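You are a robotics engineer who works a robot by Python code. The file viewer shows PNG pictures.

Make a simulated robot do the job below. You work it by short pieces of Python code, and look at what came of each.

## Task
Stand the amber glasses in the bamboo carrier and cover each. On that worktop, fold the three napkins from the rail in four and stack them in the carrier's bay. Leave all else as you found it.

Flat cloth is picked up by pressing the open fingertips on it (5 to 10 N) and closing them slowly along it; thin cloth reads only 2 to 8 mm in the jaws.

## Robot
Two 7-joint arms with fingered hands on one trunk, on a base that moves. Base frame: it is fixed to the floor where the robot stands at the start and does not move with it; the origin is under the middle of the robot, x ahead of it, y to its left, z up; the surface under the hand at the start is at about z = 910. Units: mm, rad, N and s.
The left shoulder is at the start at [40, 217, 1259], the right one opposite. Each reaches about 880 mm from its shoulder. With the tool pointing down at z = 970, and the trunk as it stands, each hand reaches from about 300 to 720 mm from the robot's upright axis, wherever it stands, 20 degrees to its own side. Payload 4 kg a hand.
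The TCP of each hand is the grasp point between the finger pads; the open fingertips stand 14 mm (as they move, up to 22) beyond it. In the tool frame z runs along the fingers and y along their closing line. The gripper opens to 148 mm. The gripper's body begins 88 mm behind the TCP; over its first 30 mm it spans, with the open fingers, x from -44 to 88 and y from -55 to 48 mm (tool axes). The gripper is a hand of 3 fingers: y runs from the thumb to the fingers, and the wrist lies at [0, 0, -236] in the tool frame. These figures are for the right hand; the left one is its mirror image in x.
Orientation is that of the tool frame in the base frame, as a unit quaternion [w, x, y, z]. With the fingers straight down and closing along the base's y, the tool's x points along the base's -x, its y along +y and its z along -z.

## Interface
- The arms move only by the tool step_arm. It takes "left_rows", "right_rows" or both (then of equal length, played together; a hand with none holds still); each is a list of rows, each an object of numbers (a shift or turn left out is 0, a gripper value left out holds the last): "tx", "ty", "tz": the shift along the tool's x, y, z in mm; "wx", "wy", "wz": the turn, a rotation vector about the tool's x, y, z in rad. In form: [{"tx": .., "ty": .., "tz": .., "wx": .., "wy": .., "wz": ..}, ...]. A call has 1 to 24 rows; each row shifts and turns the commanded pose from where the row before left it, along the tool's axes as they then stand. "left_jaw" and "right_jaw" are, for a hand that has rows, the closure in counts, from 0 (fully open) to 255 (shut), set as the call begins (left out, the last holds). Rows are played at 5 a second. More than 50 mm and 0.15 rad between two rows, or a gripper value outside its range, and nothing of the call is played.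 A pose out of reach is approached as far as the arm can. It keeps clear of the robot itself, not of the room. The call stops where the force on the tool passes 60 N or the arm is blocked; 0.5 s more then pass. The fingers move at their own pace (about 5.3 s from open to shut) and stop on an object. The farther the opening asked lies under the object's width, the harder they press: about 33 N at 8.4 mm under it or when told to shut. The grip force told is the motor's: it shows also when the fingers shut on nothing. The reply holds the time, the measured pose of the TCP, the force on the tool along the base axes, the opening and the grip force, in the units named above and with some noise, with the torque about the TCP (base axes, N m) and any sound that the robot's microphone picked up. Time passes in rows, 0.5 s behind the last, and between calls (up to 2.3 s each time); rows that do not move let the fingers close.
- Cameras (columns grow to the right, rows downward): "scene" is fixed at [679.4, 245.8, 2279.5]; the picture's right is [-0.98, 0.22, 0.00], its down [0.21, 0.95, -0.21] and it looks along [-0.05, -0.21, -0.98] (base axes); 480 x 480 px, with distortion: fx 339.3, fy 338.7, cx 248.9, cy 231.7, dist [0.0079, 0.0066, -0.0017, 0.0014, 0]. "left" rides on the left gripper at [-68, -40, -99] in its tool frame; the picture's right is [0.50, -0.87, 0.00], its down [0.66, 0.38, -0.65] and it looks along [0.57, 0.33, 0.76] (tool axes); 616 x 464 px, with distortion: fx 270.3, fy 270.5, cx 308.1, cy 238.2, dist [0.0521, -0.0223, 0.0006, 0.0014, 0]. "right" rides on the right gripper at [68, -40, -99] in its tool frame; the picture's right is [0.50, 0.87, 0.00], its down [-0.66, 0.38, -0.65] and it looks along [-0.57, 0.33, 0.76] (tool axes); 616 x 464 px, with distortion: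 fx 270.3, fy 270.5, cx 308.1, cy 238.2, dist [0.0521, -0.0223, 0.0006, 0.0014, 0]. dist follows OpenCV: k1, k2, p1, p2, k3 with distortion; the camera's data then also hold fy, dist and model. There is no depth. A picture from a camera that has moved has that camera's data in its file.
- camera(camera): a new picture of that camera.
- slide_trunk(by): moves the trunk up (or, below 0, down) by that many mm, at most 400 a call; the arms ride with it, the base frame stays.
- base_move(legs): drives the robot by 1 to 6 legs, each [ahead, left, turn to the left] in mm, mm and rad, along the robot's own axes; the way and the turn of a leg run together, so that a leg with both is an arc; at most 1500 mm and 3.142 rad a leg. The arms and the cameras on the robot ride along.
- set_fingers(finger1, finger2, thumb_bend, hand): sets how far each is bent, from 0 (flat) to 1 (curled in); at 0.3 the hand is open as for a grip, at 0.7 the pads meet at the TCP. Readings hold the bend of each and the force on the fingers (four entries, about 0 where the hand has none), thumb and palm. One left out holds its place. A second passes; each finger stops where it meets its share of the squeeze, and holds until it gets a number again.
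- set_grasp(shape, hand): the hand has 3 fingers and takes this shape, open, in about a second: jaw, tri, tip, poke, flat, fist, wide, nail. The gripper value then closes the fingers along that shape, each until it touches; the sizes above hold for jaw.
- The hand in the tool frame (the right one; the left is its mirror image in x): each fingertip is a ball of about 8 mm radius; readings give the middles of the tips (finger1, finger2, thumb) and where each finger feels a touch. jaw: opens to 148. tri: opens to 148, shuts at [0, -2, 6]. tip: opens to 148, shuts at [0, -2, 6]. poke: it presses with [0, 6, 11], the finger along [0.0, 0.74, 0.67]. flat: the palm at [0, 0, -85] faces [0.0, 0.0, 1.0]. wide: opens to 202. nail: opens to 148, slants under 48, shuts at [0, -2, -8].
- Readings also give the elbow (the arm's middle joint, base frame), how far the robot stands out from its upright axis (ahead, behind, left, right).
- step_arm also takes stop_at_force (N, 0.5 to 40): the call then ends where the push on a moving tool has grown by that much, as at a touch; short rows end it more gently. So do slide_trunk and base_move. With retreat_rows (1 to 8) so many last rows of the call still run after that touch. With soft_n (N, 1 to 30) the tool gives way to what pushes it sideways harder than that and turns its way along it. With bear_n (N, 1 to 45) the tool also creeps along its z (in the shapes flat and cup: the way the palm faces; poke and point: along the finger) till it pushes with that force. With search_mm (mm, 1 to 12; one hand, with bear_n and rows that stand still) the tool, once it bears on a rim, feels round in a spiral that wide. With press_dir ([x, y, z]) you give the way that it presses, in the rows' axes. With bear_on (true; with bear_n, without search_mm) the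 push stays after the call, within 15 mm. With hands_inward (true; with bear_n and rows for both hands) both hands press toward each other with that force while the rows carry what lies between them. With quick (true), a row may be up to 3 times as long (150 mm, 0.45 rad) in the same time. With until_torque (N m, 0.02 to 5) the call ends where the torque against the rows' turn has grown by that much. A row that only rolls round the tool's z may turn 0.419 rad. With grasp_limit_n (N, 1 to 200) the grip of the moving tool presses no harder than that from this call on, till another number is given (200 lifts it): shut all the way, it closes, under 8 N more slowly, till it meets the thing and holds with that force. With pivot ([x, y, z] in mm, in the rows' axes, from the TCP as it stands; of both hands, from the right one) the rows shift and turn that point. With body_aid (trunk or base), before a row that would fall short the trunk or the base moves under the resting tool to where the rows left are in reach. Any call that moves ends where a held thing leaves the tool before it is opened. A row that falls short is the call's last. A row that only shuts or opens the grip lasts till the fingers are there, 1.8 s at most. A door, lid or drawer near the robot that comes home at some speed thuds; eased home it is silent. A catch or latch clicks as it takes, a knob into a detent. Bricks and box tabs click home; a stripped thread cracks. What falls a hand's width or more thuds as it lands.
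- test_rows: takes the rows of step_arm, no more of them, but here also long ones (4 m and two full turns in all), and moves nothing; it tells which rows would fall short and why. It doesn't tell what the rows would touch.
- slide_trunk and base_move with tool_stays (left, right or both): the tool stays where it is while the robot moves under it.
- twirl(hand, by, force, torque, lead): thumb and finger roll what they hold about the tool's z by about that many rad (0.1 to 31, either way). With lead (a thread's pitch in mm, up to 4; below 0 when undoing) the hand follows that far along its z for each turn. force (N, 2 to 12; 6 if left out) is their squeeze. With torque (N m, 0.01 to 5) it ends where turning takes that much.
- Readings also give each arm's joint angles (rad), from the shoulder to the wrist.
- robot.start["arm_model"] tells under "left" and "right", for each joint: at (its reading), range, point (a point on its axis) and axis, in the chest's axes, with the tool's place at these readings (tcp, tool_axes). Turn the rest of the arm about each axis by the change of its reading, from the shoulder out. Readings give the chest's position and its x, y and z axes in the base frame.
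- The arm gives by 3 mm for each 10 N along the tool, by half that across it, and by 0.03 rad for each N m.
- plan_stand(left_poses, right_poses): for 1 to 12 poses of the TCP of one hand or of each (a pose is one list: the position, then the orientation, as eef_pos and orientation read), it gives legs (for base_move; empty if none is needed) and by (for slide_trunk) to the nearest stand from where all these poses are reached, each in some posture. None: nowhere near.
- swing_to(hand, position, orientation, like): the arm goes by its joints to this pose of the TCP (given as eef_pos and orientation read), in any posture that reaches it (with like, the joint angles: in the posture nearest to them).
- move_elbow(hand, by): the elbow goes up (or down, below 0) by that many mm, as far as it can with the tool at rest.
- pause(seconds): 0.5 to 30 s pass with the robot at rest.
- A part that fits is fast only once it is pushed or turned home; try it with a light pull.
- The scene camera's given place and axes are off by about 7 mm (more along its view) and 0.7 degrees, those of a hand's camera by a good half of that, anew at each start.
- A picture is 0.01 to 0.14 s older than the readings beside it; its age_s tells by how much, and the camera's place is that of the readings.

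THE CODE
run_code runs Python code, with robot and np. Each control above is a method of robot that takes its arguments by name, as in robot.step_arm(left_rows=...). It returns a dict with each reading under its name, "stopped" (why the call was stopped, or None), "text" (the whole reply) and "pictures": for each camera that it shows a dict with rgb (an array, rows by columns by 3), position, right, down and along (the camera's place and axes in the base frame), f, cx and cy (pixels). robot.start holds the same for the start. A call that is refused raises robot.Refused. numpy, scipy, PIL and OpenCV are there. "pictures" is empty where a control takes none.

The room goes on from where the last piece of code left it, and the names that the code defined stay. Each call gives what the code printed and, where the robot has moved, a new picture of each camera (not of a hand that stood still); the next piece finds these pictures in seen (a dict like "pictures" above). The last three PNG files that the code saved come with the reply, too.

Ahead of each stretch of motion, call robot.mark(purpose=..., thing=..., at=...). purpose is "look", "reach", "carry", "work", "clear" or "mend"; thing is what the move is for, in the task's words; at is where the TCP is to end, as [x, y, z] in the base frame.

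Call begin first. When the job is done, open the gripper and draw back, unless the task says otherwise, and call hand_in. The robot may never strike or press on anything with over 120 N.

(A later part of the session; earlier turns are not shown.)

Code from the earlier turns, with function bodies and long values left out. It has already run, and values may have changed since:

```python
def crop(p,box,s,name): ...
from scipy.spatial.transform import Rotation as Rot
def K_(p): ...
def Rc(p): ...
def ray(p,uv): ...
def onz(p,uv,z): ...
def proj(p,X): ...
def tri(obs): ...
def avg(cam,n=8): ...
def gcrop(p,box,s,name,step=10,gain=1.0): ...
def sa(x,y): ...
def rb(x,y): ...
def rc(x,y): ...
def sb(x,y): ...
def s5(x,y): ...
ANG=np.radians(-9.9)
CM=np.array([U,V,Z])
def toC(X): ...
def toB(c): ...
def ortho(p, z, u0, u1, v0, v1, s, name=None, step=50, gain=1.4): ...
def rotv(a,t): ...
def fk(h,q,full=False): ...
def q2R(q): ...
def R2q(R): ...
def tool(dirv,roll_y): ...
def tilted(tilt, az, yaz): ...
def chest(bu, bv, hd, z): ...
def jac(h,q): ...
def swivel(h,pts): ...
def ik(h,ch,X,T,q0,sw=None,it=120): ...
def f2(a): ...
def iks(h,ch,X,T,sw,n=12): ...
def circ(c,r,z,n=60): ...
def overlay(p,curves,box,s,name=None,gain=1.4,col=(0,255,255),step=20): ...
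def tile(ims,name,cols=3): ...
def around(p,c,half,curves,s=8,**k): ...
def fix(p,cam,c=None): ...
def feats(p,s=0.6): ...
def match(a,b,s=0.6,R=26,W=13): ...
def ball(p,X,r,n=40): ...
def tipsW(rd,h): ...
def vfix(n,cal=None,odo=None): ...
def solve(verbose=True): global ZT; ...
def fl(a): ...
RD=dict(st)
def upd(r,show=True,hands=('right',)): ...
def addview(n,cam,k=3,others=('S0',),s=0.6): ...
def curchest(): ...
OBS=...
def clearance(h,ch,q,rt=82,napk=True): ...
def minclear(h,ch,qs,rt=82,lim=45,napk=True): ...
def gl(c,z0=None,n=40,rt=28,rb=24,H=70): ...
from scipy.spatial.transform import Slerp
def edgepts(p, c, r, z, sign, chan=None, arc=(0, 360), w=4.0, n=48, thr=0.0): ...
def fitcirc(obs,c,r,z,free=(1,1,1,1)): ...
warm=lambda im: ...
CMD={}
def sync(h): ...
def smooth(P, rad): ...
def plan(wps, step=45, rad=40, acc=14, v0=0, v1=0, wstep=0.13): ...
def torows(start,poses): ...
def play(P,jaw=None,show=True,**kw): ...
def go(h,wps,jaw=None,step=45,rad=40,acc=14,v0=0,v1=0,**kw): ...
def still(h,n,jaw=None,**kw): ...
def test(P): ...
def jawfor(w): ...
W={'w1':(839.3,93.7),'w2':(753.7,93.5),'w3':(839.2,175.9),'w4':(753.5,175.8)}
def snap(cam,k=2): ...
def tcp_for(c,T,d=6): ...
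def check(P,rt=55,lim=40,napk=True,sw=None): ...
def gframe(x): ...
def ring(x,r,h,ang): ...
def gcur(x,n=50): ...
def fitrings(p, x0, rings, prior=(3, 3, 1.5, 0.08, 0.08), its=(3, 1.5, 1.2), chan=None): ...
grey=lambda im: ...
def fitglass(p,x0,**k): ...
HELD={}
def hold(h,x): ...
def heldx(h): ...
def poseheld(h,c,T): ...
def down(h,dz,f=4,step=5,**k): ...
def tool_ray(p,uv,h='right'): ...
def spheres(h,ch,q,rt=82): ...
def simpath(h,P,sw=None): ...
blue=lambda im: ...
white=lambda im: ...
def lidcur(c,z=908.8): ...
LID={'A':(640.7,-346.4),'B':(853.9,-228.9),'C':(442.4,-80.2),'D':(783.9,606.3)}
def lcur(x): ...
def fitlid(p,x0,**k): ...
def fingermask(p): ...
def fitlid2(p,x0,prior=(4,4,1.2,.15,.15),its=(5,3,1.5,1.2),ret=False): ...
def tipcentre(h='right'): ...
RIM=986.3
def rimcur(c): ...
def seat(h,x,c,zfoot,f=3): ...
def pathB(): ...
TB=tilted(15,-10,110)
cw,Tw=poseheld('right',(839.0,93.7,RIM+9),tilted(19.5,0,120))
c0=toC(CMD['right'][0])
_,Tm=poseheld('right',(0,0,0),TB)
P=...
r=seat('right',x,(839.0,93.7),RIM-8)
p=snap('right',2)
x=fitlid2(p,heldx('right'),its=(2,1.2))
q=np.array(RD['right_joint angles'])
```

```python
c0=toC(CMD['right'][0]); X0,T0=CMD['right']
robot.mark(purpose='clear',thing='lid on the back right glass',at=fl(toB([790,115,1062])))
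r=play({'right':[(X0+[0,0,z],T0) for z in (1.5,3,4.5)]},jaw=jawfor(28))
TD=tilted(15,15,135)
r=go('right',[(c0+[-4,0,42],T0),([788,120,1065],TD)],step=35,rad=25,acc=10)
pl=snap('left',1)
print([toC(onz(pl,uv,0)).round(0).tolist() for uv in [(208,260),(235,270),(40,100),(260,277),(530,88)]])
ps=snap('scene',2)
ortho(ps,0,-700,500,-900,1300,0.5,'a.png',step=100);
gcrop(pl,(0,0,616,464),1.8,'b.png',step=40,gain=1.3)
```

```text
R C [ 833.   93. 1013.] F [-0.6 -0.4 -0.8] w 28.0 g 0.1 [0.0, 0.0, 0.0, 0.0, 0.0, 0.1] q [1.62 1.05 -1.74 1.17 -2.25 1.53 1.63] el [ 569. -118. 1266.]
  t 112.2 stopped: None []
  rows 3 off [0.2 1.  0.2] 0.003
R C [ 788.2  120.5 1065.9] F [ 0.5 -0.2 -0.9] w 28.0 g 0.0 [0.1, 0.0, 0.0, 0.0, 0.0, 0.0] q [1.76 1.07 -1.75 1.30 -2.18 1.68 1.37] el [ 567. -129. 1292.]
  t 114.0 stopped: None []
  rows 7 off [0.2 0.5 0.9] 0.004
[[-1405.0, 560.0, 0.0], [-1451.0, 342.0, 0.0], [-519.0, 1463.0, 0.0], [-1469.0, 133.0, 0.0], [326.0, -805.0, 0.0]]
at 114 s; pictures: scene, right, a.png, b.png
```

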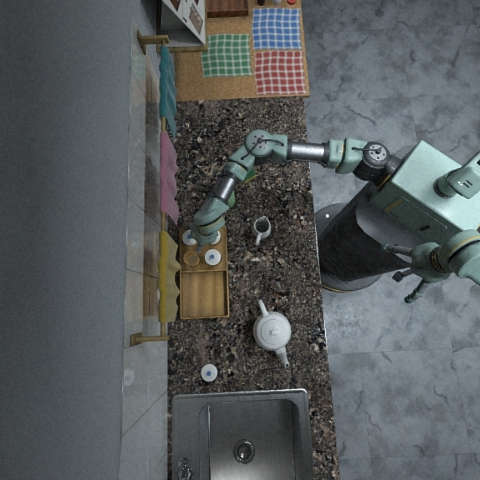

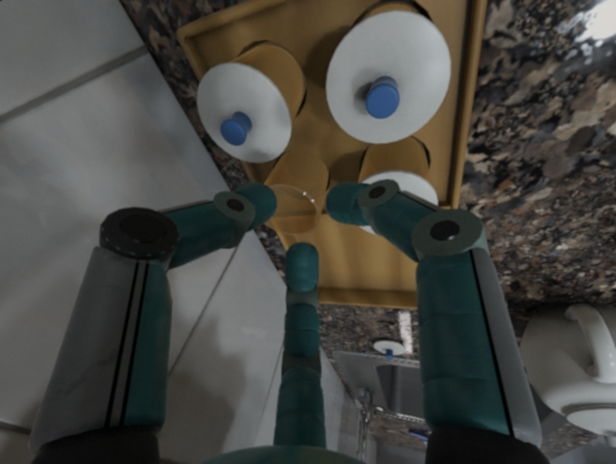

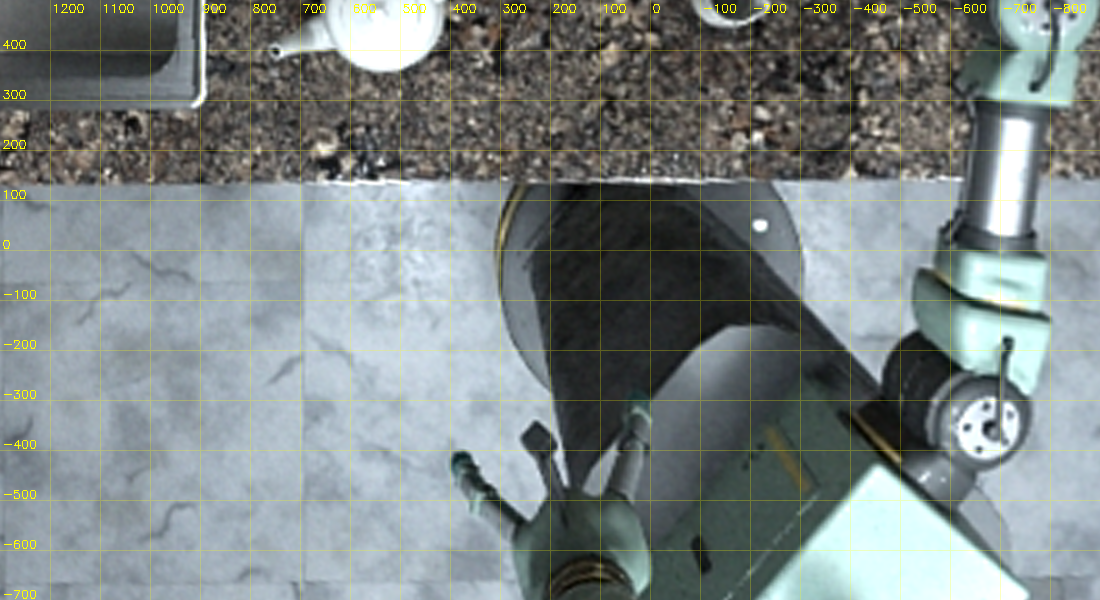

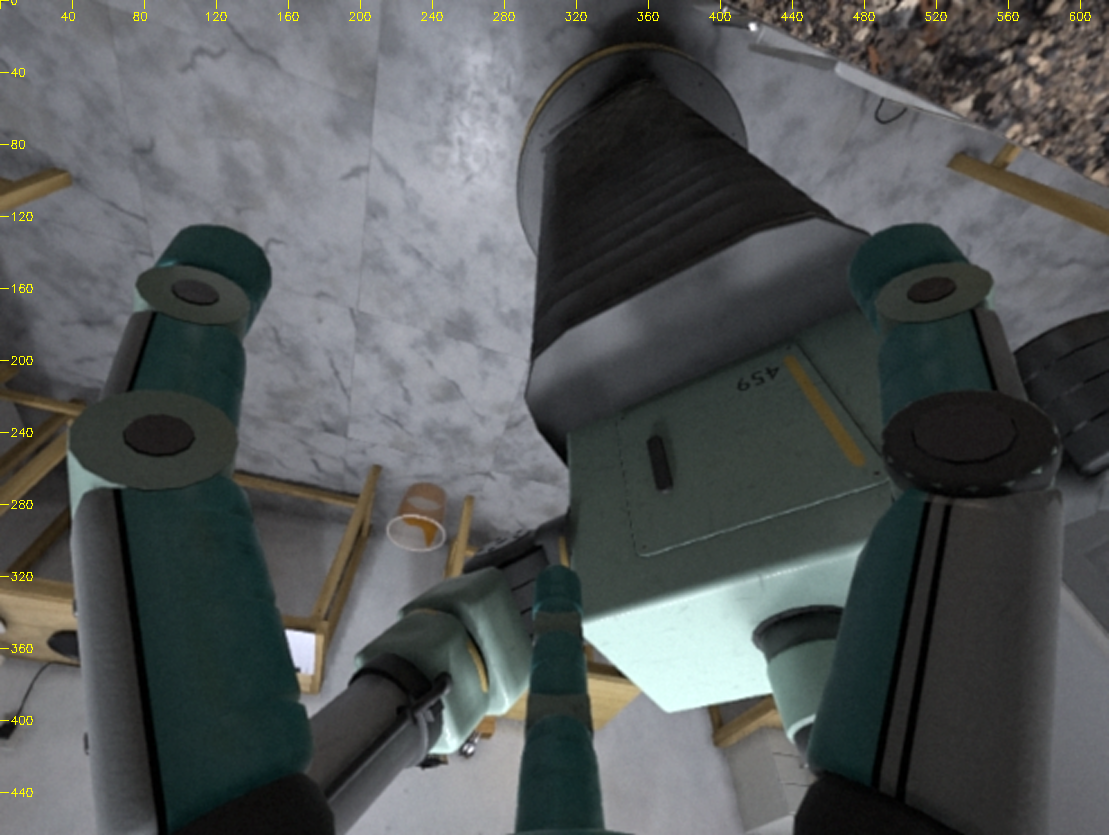

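```python
def basepose():
    x,y,th=RD['robot x, y, heading']; c=toC([x,y,0]); return c[0],c[1],np.degrees(th-ANG)
def drive(u,v,hd,**k):
    u0,v0,h0=basepose(); th=np.radians(hd-h0); d=np.array([u-u0,v-v0]); a=-np.radians(h0)-th/2
    d=np.array([[np.cos(a),-np.sin(a)],[np.sin(a),np.cos(a)]])@d/(np.sinc(th/2/np.pi))
    r=upd(robot.base_move(legs=[[float(d[0]),float(d[1]),float(th)]],**k),hands=('left','right')); sync('left');sync('right'); print('base',np.round(basepose(),1)); return r
TD=tilted(14,20,140); cD=tcp_for((*LID['D'],933.0),TD)
robot.mark(purpose='reach',thing='lid by the sink',at=fl(toB(cD)))
r=drive(13,395,basepose()[2])
P=plan({'right':[(toB(cD+[0,-25,70]),TD),(toB(cD+[0,0,34]),TD)]},step=35,rad=30,acc=10)
check(P,22)
r=play(P)
p=snap('right',3); x=fitlid2(p,[*LID['D'],908.8,0,0],prior=(4,4,.3,.003,.003))
overlay(p,lcur(x),(200,60,420,300),3,'a.png',gain=1.2);
```

```text
L C [ 199.3  640.1 1407.5] F [0.2 0.4 0.2] w 148.0 g 0.1 [0.1, 0.1, 0.0, 0.0, 0.0, 0.1] q [2.48 0.27 -1.49 1.55 -1.53 2.34 -0.98] el [ -33.  769. 1547.]
R C [ 786.9  475.8 1066. ] F [-0.2 -0.3 -0.1] w 28.0 g 0.0 [0.0, 0.1, 0.0, 0.0, 0.0, 0.0] q [1.76 1.07 -1.75 1.30 -2.18 1.68 1.37] el [ 565.  228. 1292.]
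  t 117.2 stopped: None []
base [  6.9 390.4  49.4]
right ik 0.2 [1.51 0.69 -1.69 0.86 -2.09 1.47 1.34] {'napkin': (37, 'hand', 0)}
every row is in reach
right fingertips at the last pose, as now bent (base frame): [[856.0, 460.0, 962.0], [884.0, 484.0, 970.0], [891.0, 446.0, 970.0]]
R C [783.2 607.1 973.2] F [-0.1 -0.3 -0.1] w 28.0 g 0.1 [0.0, 0.0, 0.0, 0.0, 0.0, 0.0] q [1.52 0.71 -1.68 0.90 -2.11 1.48 1.35] el [ 560.  362. 1242.]
  t 119.4 stopped: None []
  rows 9 off [0.6 1.3 0.4] 0.001
lid [784.5 607.  908.1] lean [-0.1 -1.2] res 0.07 [72, 28]
at 119 s; pictures: scene, right, left, a.png
```

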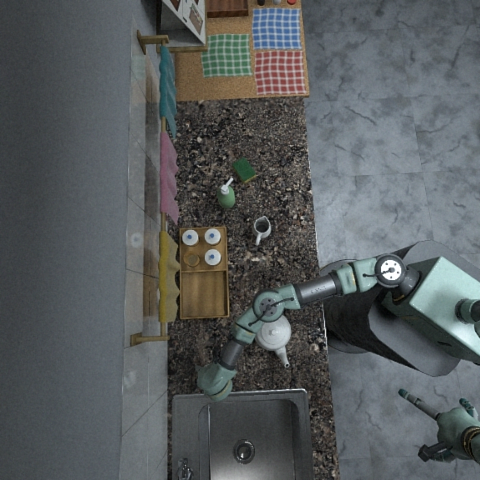

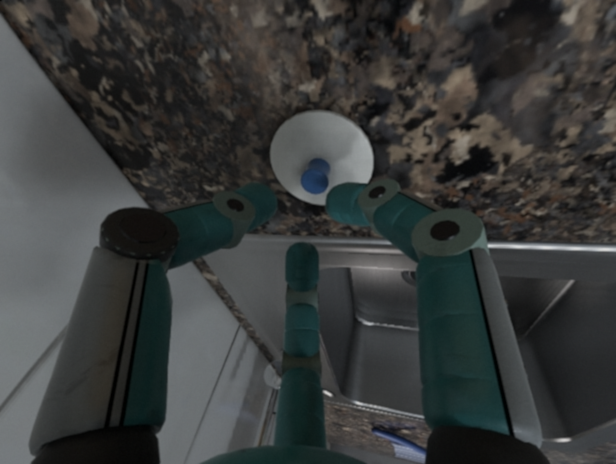

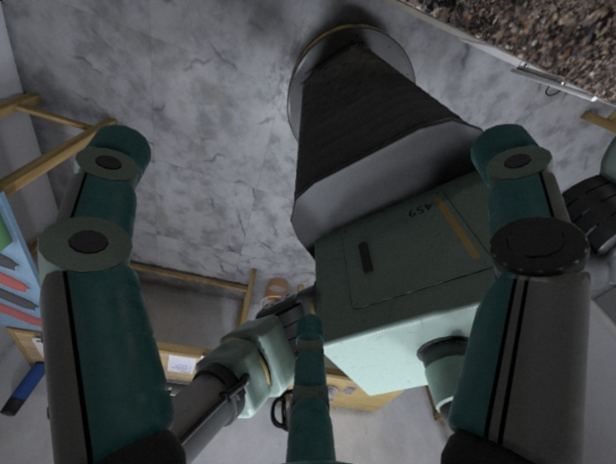

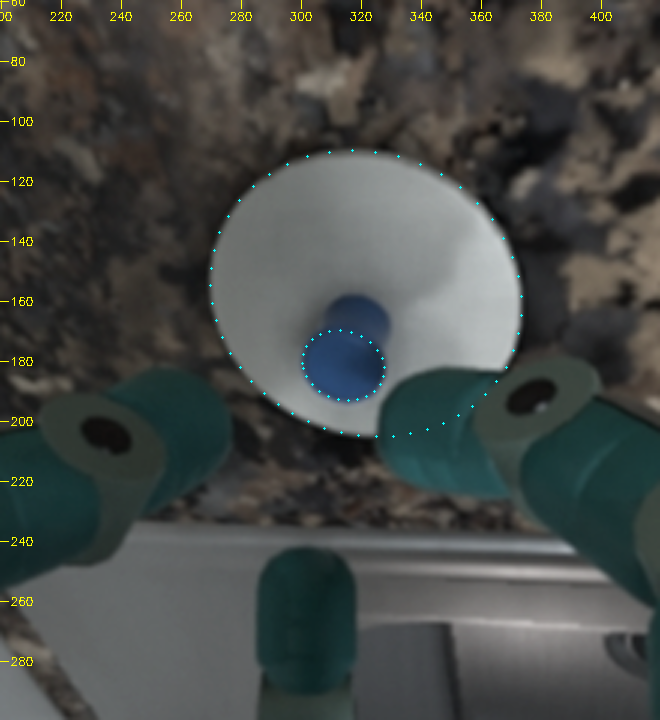

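```python
sync('right')
TD=tilted(12,20,140); cD=tcp_for((784.2,606.8,933.0),TD)
r=go('right',[(cD,TD)],step=16,acc=6)
r=still('right',4,jaw=255,grasp_limit_n=8)
print(toC(tipsW(r,'right')))
p=snap('right',2); x=fitlid2(p,[*tipcentre(),909,0,0])
overlay(p,lcur(x),(220,110,400,290),4,'a.png',gain=1.5);
hold('right',x); sync('right'); c0=toC(CMD['right'][0])
cw,Tw=poseheld('right',(839.1,176.0,RIM+9),tilted(14,0,120))
P=plan({'right':[(toB(c0+[0,-8,70]),TD),(toB([805,400,1035]),TD),(toB(cw+[0,14,22]),Tw),(toB(cw),Tw)]},step=38,rad=40,acc=8,v1=4)
check(P,15)
```

```text
R C [782.8 606.2 939. ] F [ 0.  -0.2  1.3] w 28.3 g 0.0 [1.5, 0.0, 0.0, 0.1, 0.0, 0.1] q [1.45 0.66 -1.66 0.78 -2.07 1.45 1.29] el [ 554.  377. 1222.]
  t 121.0 stopped: None []
  rows 5 off [-0.2 -0.2  0.1] 0.003
R C [782.9 606.  938.2] F [ 0.1 -0.6 -0.4] w 14.0 g 5.7 [3.6, 4.7, 0.1, 0.0, 4.1, 0.0] q [1.45 0.66 -1.66 0.78 -2.07 1.45 1.30] el [ 554.  377. 1222.]
  t 123.3 stopped: None []
  rows 4 off [-0.2 -0.4 -0.7] 0.004
[[777.8 603.8 931.8]
 [785.7 623.1 934.9]
 [795.5 596.9 935.2]]
lid [789.1 608.9 909.1] lean [0.2 0.2] res 0.1 [45, 9]
right ik 0.2 [1.72 1.49 -1.76 1.07 -2.11 1.61 1.01] {'w3': (20, 'fing', 17), 'w1': (31, 'fing', 17), 'w4': (23, 'fing', 17), 'napkin': (-9, 'hand', 15)}
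every row is in reach
right fingertips at the last pose, as now bent (base frame): [[845.0, 30.0, 1017.0], [861.0, 42.0, 1020.0], [856.0, 15.0, 1020.0]]
at 123 s; pictures: scene, right, a.png
```

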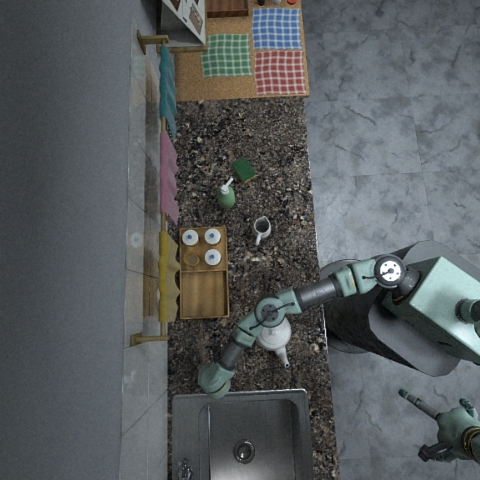

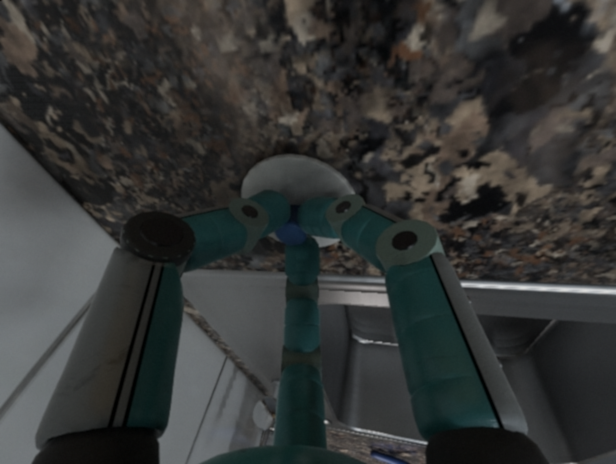

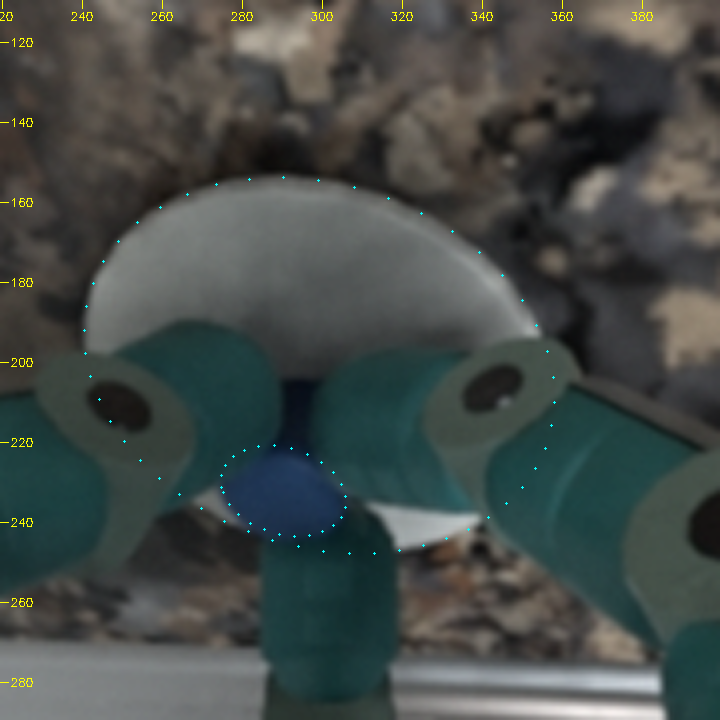

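```python
Tw=tilted(16.5,0,120); cw=np.array([839.1,176,RIM+10])-toC(Tw@HELD['right'][0])+[2,0,0]
P=plan({'right':[(toB(c0+[0,-8,70]),TD),(toB([800,400,1035]),tilted(16,10,130)),(toB(cw+[0,14,20]),Tw),(toB(cw),Tw)]},step=38,rad=40,acc=8,v1=4)
robot.mark(purpose='carry',thing='lid to the back left glass',at=fl(toB(cw+[0,0,-16])))
r=play(P)
p=snap('right',3); x0=heldx('right'); print(x0); x=fitlid2(p,x0)
overlay(p,lcur(x)+[q for c in W.values() for q in rimcur(c)],(200,40,500,320),3.5,'a.png',gain=1.5);
```

```text
R C [ 831.8  174.4 1023.6] F [-0.7 -0.3 -0.1] w 13.3 g 8.3 [5.2, 7.3, 0.0, 0.0, 6.0, 0.0] q [1.64 1.56 -1.67 1.21 -2.15 1.54 1.12] el [ 502.   65. 1260.]
  t 127.7 stopped: None []
  rows 18 off [-0.2 -0.9 -1.1] 0.003
[840.9 175.2 995.2  -0.1  -0. ]
lid [841.1 175.6 995.9] lean [-5.6 -0.9] res 0.11 [37, 12]
at 128 s; pictures: scene, right, a.png
```

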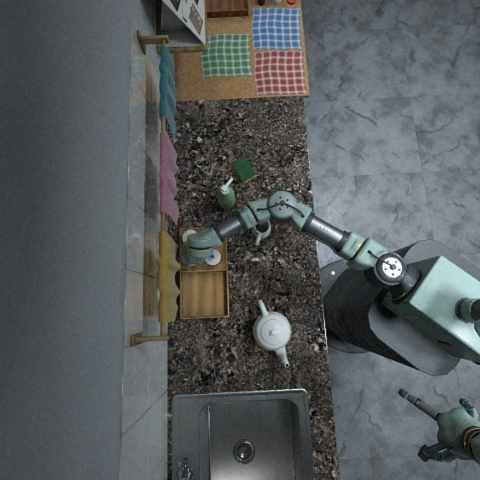

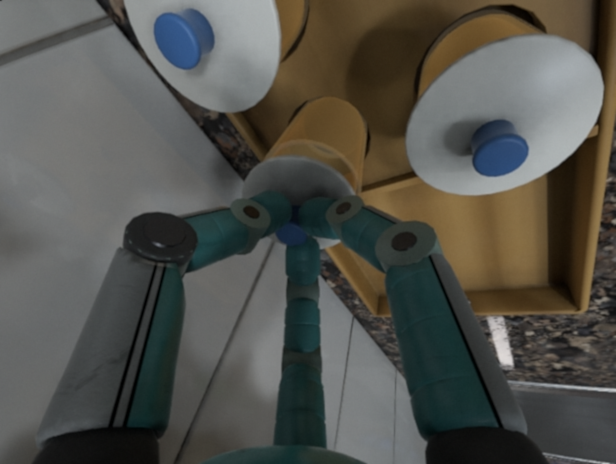

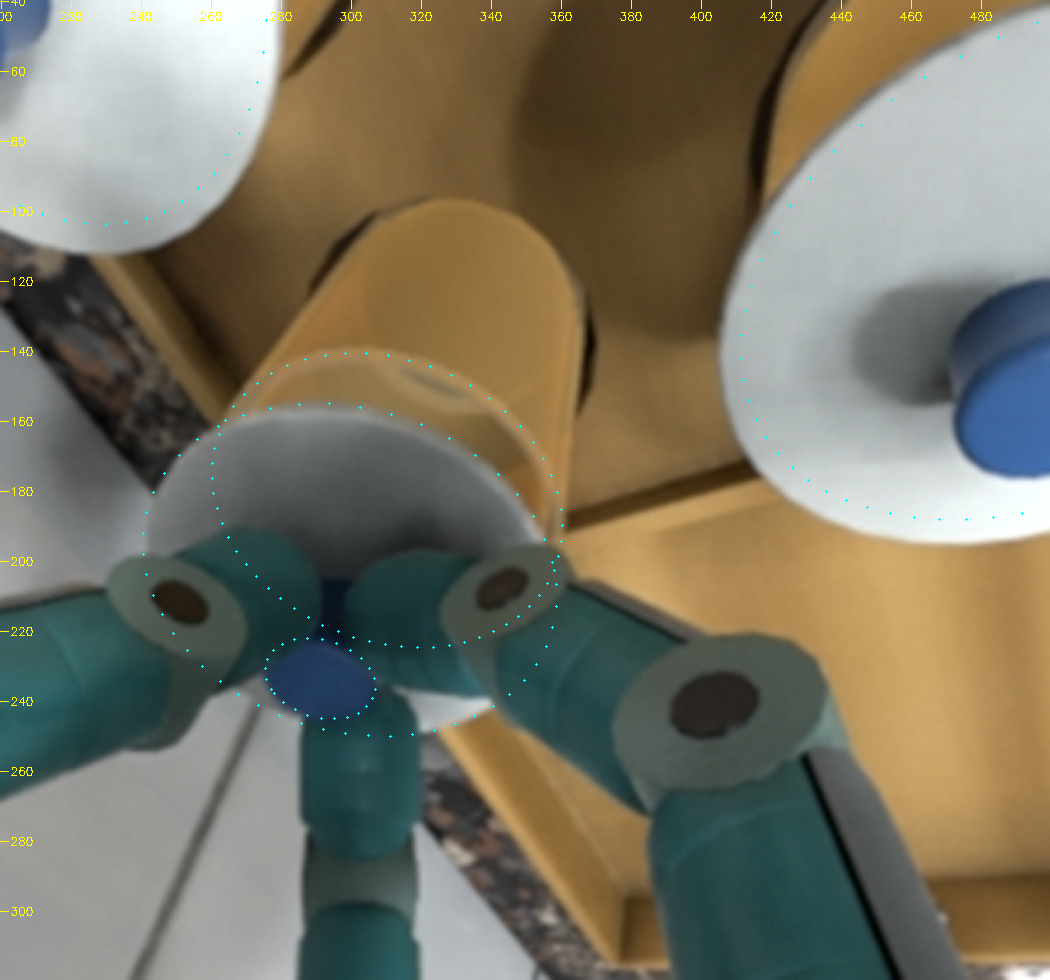

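```python
x[3]=np.radians(-5.0)
r=seat('right',x,(839.0,175.6),RIM-8)
p=snap('right',2); x=fitlid2(p,heldx('right'),its=(2,1.2))
overlay(p,lcur(x),(200,60,420,300),4,'a.png',gain=1.5);
ps=snap('scene',6)
ortho(ps,1250,700,1000,-560,480,1.3,'b.png');
```

```text
R C [ 831.7  175.1 1007.9] F [-0.1 -0.7  1.8] w 14.0 g 7.5 [5.9, 7.6, 0.0, 0.0, 6.6, 0.1] q [1.61 1.50 -1.68 1.08 -2.10 1.58 1.04] el [ 516.   85. 1259.]
  t 129.4 stopped: None []
  rows 6 off [-0.6 -0.4  0.1] 0.005
lid at [838.7 175.8 979.5  -0.   -0. ]
lid [838.8 176.2 980.6] lean [-0.9 -0. ] res 0.11 [48, 12]
at 129 s; pictures: scene, right, a.png, b.png
```

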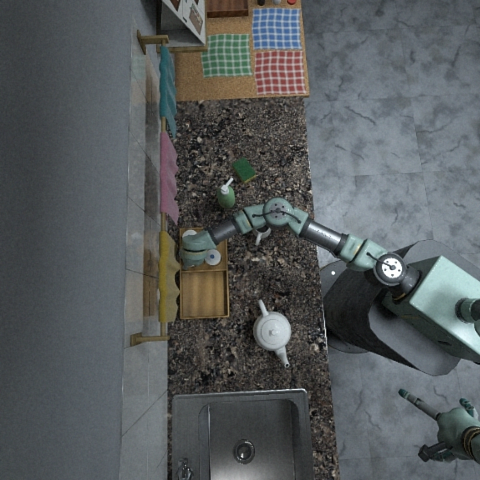

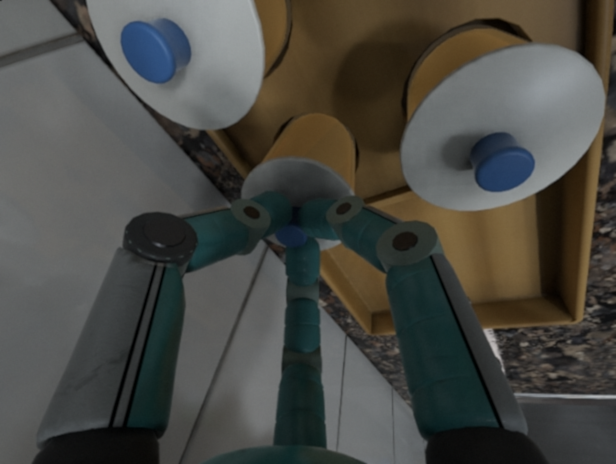

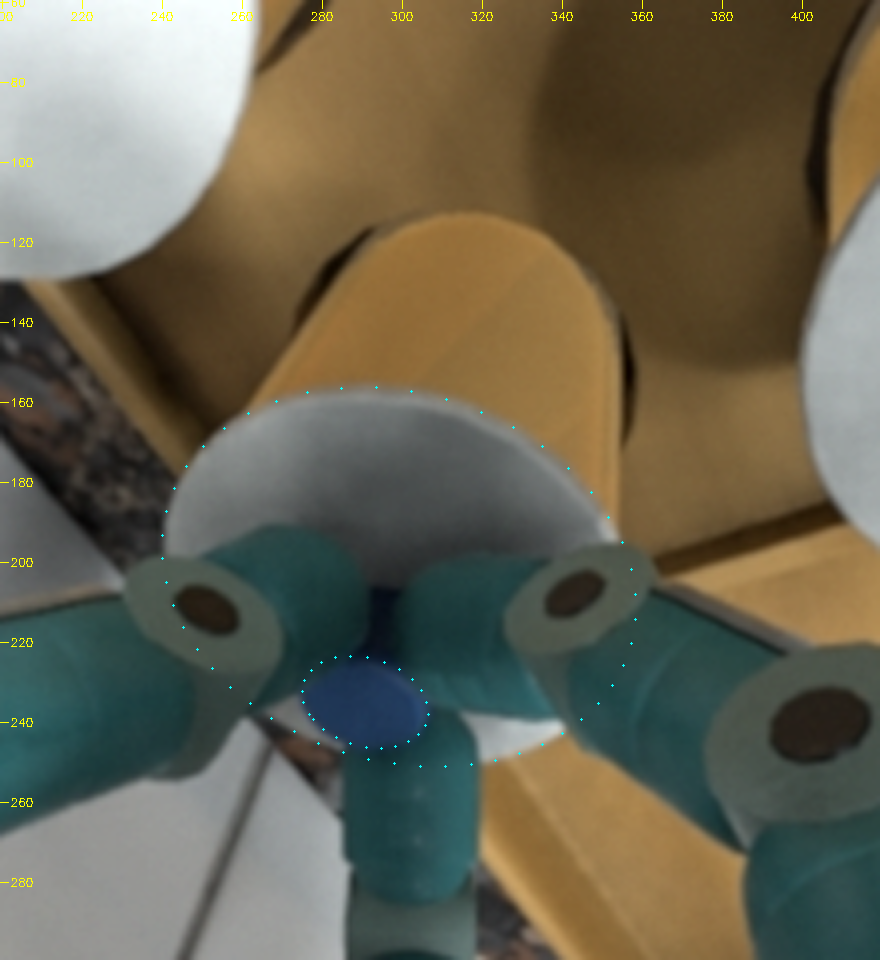

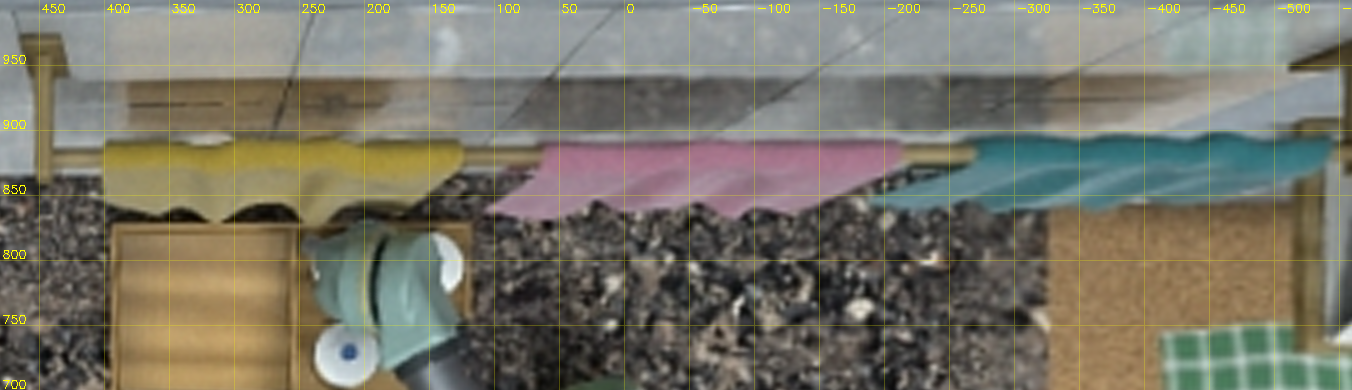

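```python
FA={'right':{'f1':30,'f2':150,'th':270},'left':{'f1':150,'f2':30,'th':270}}
def aim(h,d,s,f):
    # tool z along d, finger f on the side s (worktop axes)
    z=np.array(d,float); z/=np.linalg.norm(z); s=np.array(s,float); s=s-z*(s@z); s/=np.linalg.norm(s)
    x=rotv(z,-np.radians(FA[h][f]))@s; return CM.T@np.c_[x,np.cross(z,x),z]
SG={'right':1,'left':-1}   # inward direction along v
def cornerT(h,f,rot=0,yaw=45):
    y=np.radians(yaw); g=SG[h]; Rv=rotv([0,1,0],np.radians(rot))
    return aim(h,Rv@[np.cos(y),g*np.sin(y),0],Rv@[np.sin(y),-g*np.cos(y),0],f)
chn=chest(28,270,0,1259); h='right'
key=[((850,170,1192),0,45),((720,170,1310),45,45),((580,170,1360),80,40),((430,170,1160),90,35),((540,170,1050),90,35),((420,170,935),90,30)]
for f in ('f1','f2','th'):
  for sw in (50,80):
    for qs0 in ([1.3,.3,-1.5,.8,-.7,.6,0],[1.3,.3,-1.5,.8,2.2,-.6,0]):
        best=None
        for q7 in (-2,0,2):
            q0=np.array(qs0,float); q0[6]=q7; q,e,p_,s=ik(h,chn,toB(key[0][0]),cornerT(h,f,*key[0][1:]),q0,sw)
            if e<1 and np.sign(q[5])==np.sign(qs0[5]): best=q;break
        if best is None: print(f,sw,'none'); continue
        out=[];q=best
        for i in range(len(key)):
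            for t in np.linspace(0,1,5)[1:]:
                a,b=key[max(i-1,0)],key[i]; q,e,p_,s=ik(h,chn,toB(np.array(a[0])*(1-t)+np.array(b[0])*t),cornerT(h,f,a[1]*(1-t)+b[1]*t,a[2]*(1-t)+b[2]*t),q,sw,30)
            out.append(f2(q[3:])+('!' if e>1 else ''))
        print(f,sw,*out)
```

```text
f1 50 [0.75 -1.13 0.65 -1.95] [1.23 -2.03 1.48 -0.63] [1.27 -2.10 2.20 -0.38] [2.12 -2.09 2.11 0.15] [1.71 -2.29 2.01 -0.25] [2.13 -2.54 1.99 -0.11]
f1 50 [0.75 2.35 -0.65 1.53] [1.23 1.97 -1.48 2.98]! [1.27 2.59 -2.19 2.98]! [2.12 2.49 -2.09 2.98]! [1.71 2.18 -2.00 2.98]! [2.13 1.91 -1.98 2.98]!
f1 80 [0.75 -0.28 0.52 -2.29] [1.23 -1.45 1.07 -0.56] [1.27 -1.47 1.75 -0.28] [2.12 -1.61 1.45 0.31] [1.71 -1.74 1.43 -0.04] [2.13 -2.13 1.35 0.29]
f1 80 none
f2 50 [0.75 -1.12 0.65 2.24] [1.23 -2.03 1.48 2.98]! [1.26 -2.11 2.21 2.98]! [2.12 -2.09 2.11 2.98]! [1.71 -2.30 2.02 2.98]! [2.13 -2.55 2.00 2.98]!
f2 50 [0.75 2.35 -0.65 -0.57] [1.23 1.97 -1.48 1.27] [1.27 2.59 -2.20 2.22] [2.12 2.50 -2.11 2.64] [1.71 2.18 -2.01 2.13] [2.13 1.91 -1.99 2.25]
f2 80 [0.75 -0.28 0.52 1.90] [1.23 -1.45 1.07 2.98]! [1.26 -1.47 1.75 2.98]! [2.12 -1.61 1.45 2.98]! [1.70 -1.74 1.43 2.98]! [2.13 -2.13 1.35 2.98]!
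f2 80 none
th 50 [0.75 -1.12 0.65 0.15] [1.23 -2.03 1.48 1.47] [1.27 -2.10 2.20 1.72] [2.12 -2.09 2.11 2.24] [1.71 -2.29 2.01 1.84] [2.13 -2.54 1.99 1.98]
th 50 [0.75 2.35 -0.65 -2.66] [1.23 1.97 -1.48 -0.82] [1.27 2.59 -2.20 0.13] [2.12 2.50 -2.11 0.54] [1.71 2.18 -2.01 0.04] [2.13 1.91 -1.99 0.15]
th 80 [0.75 -0.28 0.52 -0.20] [1.23 -1.45 1.07 1.53] [1.27 -1.47 1.75 1.81] [2.12 -1.61 1.45 2.40] [1.71 -1.74 1.43 2.06] [2.13 -2.13 1.35 2.38]
th 80 none
at 129 s; pictures: none, as the robot has not moved
```

```python
OBS['w3']=(*W['w3'],31,1007)
c0=toC(CMD['right'][0]); X0,T0=CMD['right']
TR=cornerT('right','th'); TL=cornerT('left','th')
preR=np.array([850,175,1190.])-100*toC(TR[:,2])
Tm=Slerp([0,1],Rot.from_matrix([T0,TR]))
def pathR(): return plan({'right':[(toB(c0+[-12,0,45]),Tm(.06).as_matrix()),(toB([790,135,1130]),Tm(.55).as_matrix()),(toB(preR),TR)]},step=42,rad=35,acc=12)
P=pathR(); check(P,28,lim=50)
ch,qs,e=simpath('right',P); q=qs[-1]
for t in np.linspace(0,1,6):
    chn=chest(7+18*t,390-120*t,49.4*(1-t),1259); q,e,p_,s=ik('right',chn,toB(preR),TR,q); print(f2(q),round(e,1),round(s),toC(p_[3]),minclear('right',chn,[q],28,60))
```

```text
right ik 0.1 [2.47 2.25 -1.74 1.39 -1.30 1.11 0.22] {'w3': (-5, 'fing', 0), 'w1': (18, 'fing', 0), 'w4': (7, 'fing', 0), 'napkin': (3, 'hand', 1)}
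every row is in reach
right fingertips at the last pose, as now bent (base frame): [[786.0, -27.0, 1183.0], [784.0, -22.0, 1203.0], [797.0, -41.0, 1189.0]]
[2.48 2.23 -1.75 1.35 -1.29 1.12 0.19] 0.2 46 [ 353.3  -10.4 1099.1] {'napkin': (30, 'fing', 0)}
[2.73 2.11 -2.16 1.45 -1.26 0.91 0.32] 0.0 51 [ 347.6  -59.5 1101.1] {'napkin': (30, 'fing', 0)}
[2.38 1.64 -2.55 1.48 0.22 0.50 -0.54] 0.2 96 [ 347.8 -137.9 1237.7] {'napkin': (30, 'fing', 0)}
[2.07 1.21 -2.55 1.45 0.97 0.67 -1.14] 0.2 119 [ 372.1 -142.  1307.9] {'napkin': (30, 'fing', 0)}
[1.89 0.91 -2.41 1.36 1.12 0.70 -1.21] 0.0 124 [ 376.5 -144.1 1315.3] {'napkin': (30, 'fing', 0)}
[1.80 0.61 -2.34 1.22 1.15 0.71 -1.17] 0.0 127 [ 372.8 -138.7 1311.5] {'napkin': (30, 'fing', 0)}
at 129 s; pictures: scene
```

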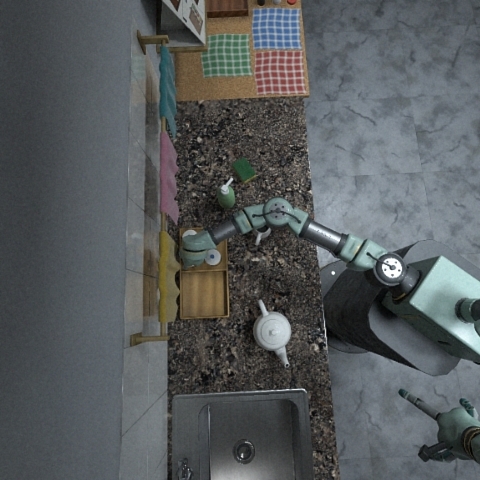

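```python
Tm_=Tm(.3).as_matrix(); cm_=np.array([775,165,1095.])
def pathR(): return plan({'right':[(toB(c0+[-10,0,42]),Tm(.05).as_matrix()),(toB(cm_),Tm_)]},step=38,rad=30,acc=12)
P=pathR(); ch,qs,e=simpath('right',P); q=qs[-1]; print(minclear('right',ch,qs,22),toC(Tm_[:,2]).round(2).tolist())
for t in np.linspace(0,1,9):
    chn=chest(7+18*t,390-120*t,49.4*(1-t),1259); q,e,p_,s=ik('right',chn,toB(cm_),Tm_,q); print(f2(q),round(e,1),round(s),toC(p_[3]),minclear('right',chn,[q],22,60))
robot.mark(purpose='clear',thing='lid on the back left glass',at=fl(toB(cm_)))
r=play({'right':[(X0+[0,0,z],T0) for z in (1,2,3)]},jaw=jawfor(30))
r=play(pathR())
p=snap('right',3); PLID=p
for k,c in W.items():
    print(k,end=' '); x=fitlid2(p,[*c,979.5,0,0],prior=(3,3,2,.1,.1))
```

```text
{'w3': (-9, 'fing', 0), 'w1': (23, 'fing', 0), 'w4': (9, 'fing', 0), 'napkin': (3, 'hand', 1)} [0.48, 0.27, -0.83]
[1.81 1.89 -1.61 1.58 -2.06 1.40 1.13] 0.1 78 [ 413.   -16.1 1238.5] {'napkin': (59, 'fing', 0)}
[1.83 1.72 -1.68 1.59 -2.05 1.34 1.24] 0.1 82 [ 421.3  -36.8 1251.3] {'napkin': (59, 'fing', 0)}
[1.82 1.53 -1.74 1.57 -2.02 1.27 1.34] 0.1 86 [ 428.6  -52.1 1266.9] {'napkin': (59, 'fing', 0)}
[1.79 1.34 -1.75 1.53 -1.99 1.21 1.41] 0.1 90 [ 434.1  -61.8 1280.2] {'napkin': (59, 'fing', 0)}
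[1.76 1.14 -1.75 1.46 -1.96 1.17 1.45] 0.1 93 [ 437.2  -66.4 1288.9] {'napkin': (59, 'fing', 0)}
[1.73 0.94 -1.74 1.38 -1.94 1.15 1.46] 0.1 95 [ 437.3  -66.5 1293.4] {'napkin': (59, 'fing', 0)}
[1.70 0.74 -1.72 1.27 -1.91 1.14 1.45] 0.2 96 [ 434.1  -62.2 1294.8] {'napkin': (59, 'fing', 0)}
[1.68 0.54 -1.70 1.13 -1.88 1.14 1.40] 0.2 96 [ 427.9  -53.2 1293.8] {'napkin': (59, 'fing', 0)}
[1.66 0.33 -1.68 0.96 -1.84 1.14 1.32] 0.0 96 [ 418.6  -37.7 1290.9] {'napkin': (59, 'fing', 0)}
R C [ 832.1  175.3 1009.7] F [-0.1 -0.5 -0.1] w 31.8 g 0.0 [0.5, 0.1, 0.0, 0.0, 0.0, 0.0] q [1.61 1.50 -1.68 1.08 -2.11 1.58 1.03] el [ 516.   85. 1259.]
  t 130.5 stopped: None []
  rows 3 off [-0.2 -0.3 -1.1] 0.005
R C [ 774.5  164.  1093.9] F [-0.3 -0.1 -0.4] w 29.4 g 0.0 [0.1, 0.1, 0.0, 0.0, 0.1, 0.0] q [1.89 1.92 -1.63 1.64 -2.11 1.45 1.14] el [ 413.  -22. 1228.]
  t 132.4 stopped: None []
  rows 7 off [-0.5 -1.  -1.1] 0.004
w1 lid [840.7  94.9 980.1] lean [-1.1 -0. ] res 0.07 [25, 19]
w2 code43:14: RuntimeWarning: invalid value encountered in divide
  v=map_coordinates(g,[uv[:,1],uv[:,0]],order=3,prefilter=False); ds=np.linalg.norm(uv[1]-uv[0]); d=-np.gradient(v)/ds; i=d.argmax()
lid [753.7  93.5 979.5] lean [0. 0.] res 0.0 [0, 0]
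w3 lid [840.  176.9 980.6] lean [-1.8 -0.9] res 0.18 [66, 28]
w4 lid [754.5 176.8 979.6] lean [-1. -1.] res 0.11 [90, 30]
at 132 s; pictures: scene, right
```

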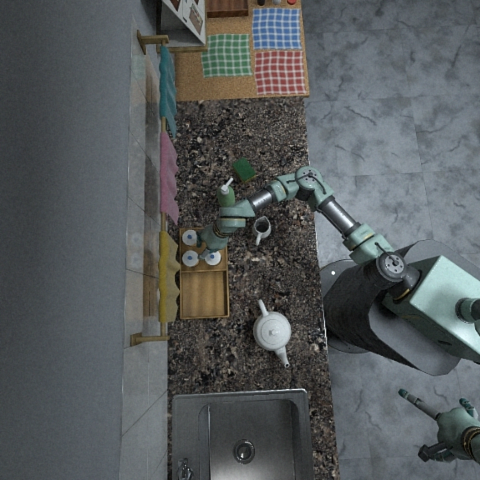

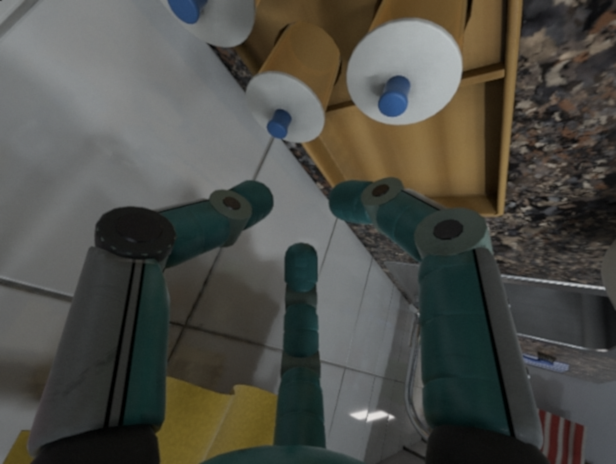

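```python
robot.mark(purpose='reach',thing='yellow napkin on the rail',at=fl(toB(preR)))
r=drive(22,272,0,tool_stays='right')
print(r['stands out'],r['chest position'])
ch=curchest()
preL=np.array([850,378,1190.])-100*toC(TL[:,2])
XL,TL0=CMD['left']
print(toC(TL0.T).round(2).tolist(),toC(TL.T).round(2).tolist())
```

```text
L C [ 339.2  287.3 1407.2] F [ 0.  -0.2 -0.1] w 148.0 g 0.0 [0.0, 0.0, 0.1, 0.0, 0.0, 0.0] q [2.48 0.26 -1.49 1.55 -1.53 2.34 -0.98] el [ 291.  546. 1547.]
R C [ 768.7  145.6 1094.5] F [ 0.2 -0.6 -0.5] w 29.4 g 0.0 [0.1, 0.0, 0.1, 0.1, 0.0, 0.0] q [1.69 0.36 -1.70 1.03 -1.83 1.13 1.37] el [ 407.  -57. 1296.]
  t 140.2 stopped: None []
base [ 27.4 274.1  -1.8]
[780.0, 280.0, 340.0, 390.0] [77.7, 261.5, 1259.0]
[[-1.0, 0.03, 0.0], [0.03, 1.0, -0.0], [-0.0, -0.0, -1.0]] [[-0.0, -0.0, 1.0], [-0.71, -0.71, -0.0], [0.71, -0.71, 0.0]]
at 140 s; pictures: scene, right, left
```

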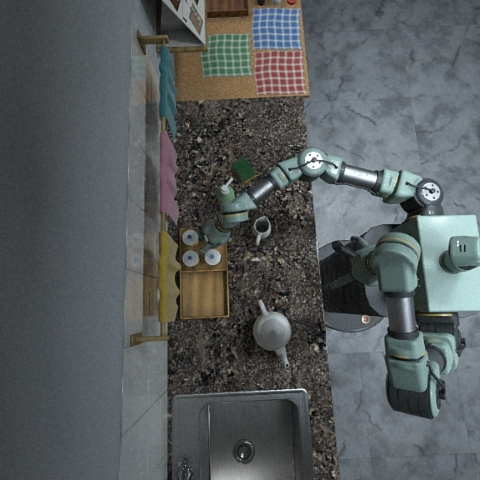

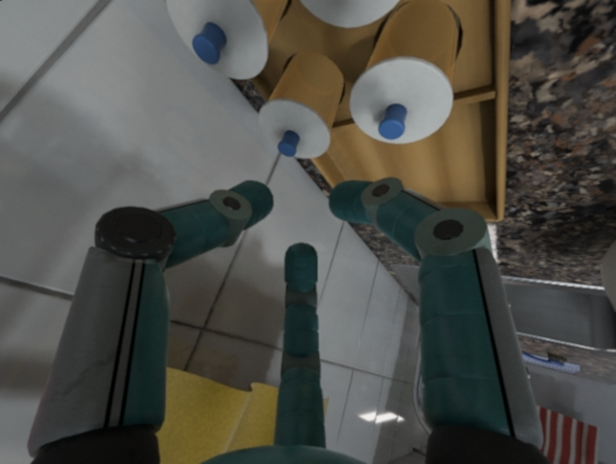

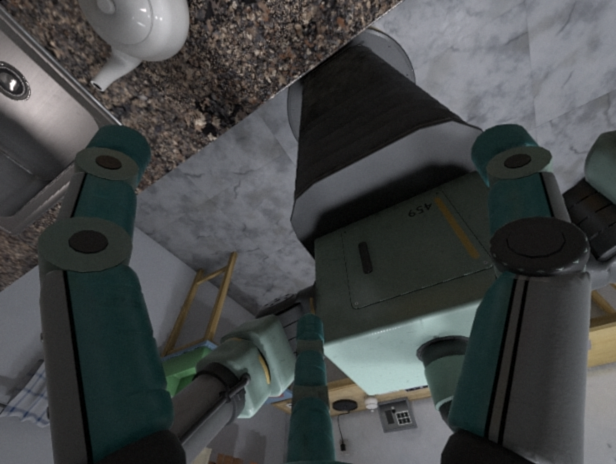

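```python
addview('L1','left',4,('S0',))
solve()
TmL=Slerp([0,1],Rot.from_matrix([TL0,TL])); TmR=Slerp([0,1],Rot.from_matrix([CMD['right'][1],TR]))
print(np.degrees(Rot.from_matrix(TL@TL0.T).magnitude()))
cR=toC(CMD['right'][0])
P=plan({'left':[(toB([590,400,1250]),TmL(.55).as_matrix()),(toB(preL),TL)],'right':[(toB([772,125,1145]),TmR(.55).as_matrix()),(toB(preR),TR)]},step=45,rad=80,acc=12)
print(len(P['left']))
for h in P:
    ch,qs,e=simpath(h,P); print(h,round(e,1),minclear(h,ch,qs,60))
    for q in qs[::4]+[qs[-1]]: print('  ',f2(q),toC(ch[0]+ch[1]@fk(h,q,True)[2][3]))
print(test(P))
```

```text
S0 L1 71 median shift [-0.5  0.1] sd [0.2 0.2]
scene [ 4.2  1.8 -7.5] [-0.18, 0.1, -0.03] sd [2.  1.3 1.4] [0.05, 0.08, 0.09]
right [ 2.8 -1.5  1.1] [-0.13, 0.44, -0.15] sd [0.6 0.7 0.6] [0.06, 0.08, 0.08]
left [ 0.5 -4.7 -1.8] [0.43, -0.04, -0.12] sd [0.8 0.8 0.8] [0.1, 0.1, 0.1]
z 908.6 1.0 cost 105.7
149.63418742392176
24
left 0.1 {'napkin': (7, 'fing', 23)}
   [2.46 0.27 -1.49 1.54 -1.53 2.32 -0.97] [ 300.1  550.  1541.1]
   [2.22 0.49 -1.42 1.61 -1.50 2.09 -0.67] [ 344.6  624.3 1465.3]
   [1.91 0.72 -1.33 1.59 -1.44 1.77 -0.42] [ 355.8  697.7 1363.1]
   [1.60 0.85 -1.20 1.52 -1.31 1.41 -0.22] [ 343.8  734.9 1277.9]
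   [1.34 0.85 -1.07 1.39 -1.15 1.03 -0.02] [ 339.3  736.1 1213.2]
   [1.16 0.76 -0.96 1.30 -1.03 0.62 0.26] [ 344.9  714.5 1162.6]
   [1.13 0.72 -0.94 1.26 -1.00 0.47 0.37] [ 350.   702.3 1150.1]
right 0.1 {'napkin': (7, 'fing', 22)}
   [1.68 0.36 -1.70 1.01 -1.83 1.12 1.35] [ 409.4  -55.  1293.1]
   [1.64 0.46 -1.63 1.15 -1.84 0.97 1.41] [ 396.9  -91.1 1281.1]
   [1.56 0.57 -1.53 1.26 -1.83 0.78 1.42] [ 380.2 -125.9 1258.6]
   [1.46 0.64 -1.41 1.31 -1.74 0.60 1.33] [ 365.3 -147.9 1230.4]
   [1.33 0.66 -1.23 1.29 -1.50 0.48 1.03] [ 354.  -156.3 1195.9]
   [1.16 0.62 -0.94 1.23 -1.25 0.51 0.57] [ 348.6 -144.9 1150.7]
   [1.11 0.59 -0.84 1.19 -1.18 0.56 0.42] [ 348.5 -136.9 1136.9]
every row is in reach
left fingertips at the last pose, as now bent (base frame): [[813.0, 280.0, 1120.0], [813.0, 280.0, 1262.0], [914.0, 350.0, 1191.0]]
right fingertips at the last pose, as now bent (base frame): [[783.0, -19.0, 1170.0], [783.0, -20.0, 1210.0], [803.0, -48.0, 1190.0]]
at 140 s; pictures: scene
```

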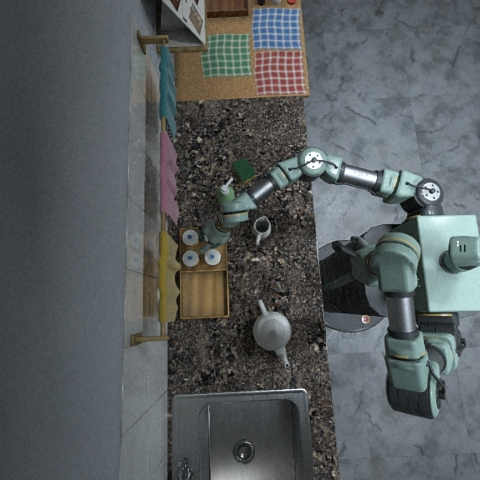

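```python
robot.mark(purpose='reach',thing='yellow napkin on the rail',at=fl(toB(preL)))
r=play(P,jaw=jawfor(48))
pR=snap('right',3); pL=snap('left',3); pS=snap('scene',5)
gcrop(pR,(0,0,616,464),2,'a.png',step=20,gain=1.2); gcrop(pL,(0,0,616,464),2,'b.png',step=20,gain=1.2); gcrop(pS,(140,200,240,360),7,'c.png',step=10,gain=1.4)
```

```text
L C [ 778.   448.4 1190.8] F [3.2 1.7 3.2] w 49.0 g 0.0 [0.0, 0.0, 0.1, 0.0, 0.0, 0.0] q [1.12 0.74 -0.94 1.29 -1.01 0.46 0.40] el [ 345.  706. 1151.]
R C [ 779.1  103.4 1189.4] F [ 1.  -0.8 -0.1] w 46.9 g 0.0 [0.0, 0.0, 0.0, 0.0, 0.1, 0.1] q [1.11 0.60 -0.84 1.22 -1.20 0.55 0.44] el [ 345. -142. 1137.]
  t 146.2 stopped: None []
  rows 24 off [-1.3 -0.3  0.8] 0.006
  rows 24 off [-0.2 -0.9 -0.6] 0.004
at 146 s; pictures: scene, right, left, a.png, b.png, c.png
```

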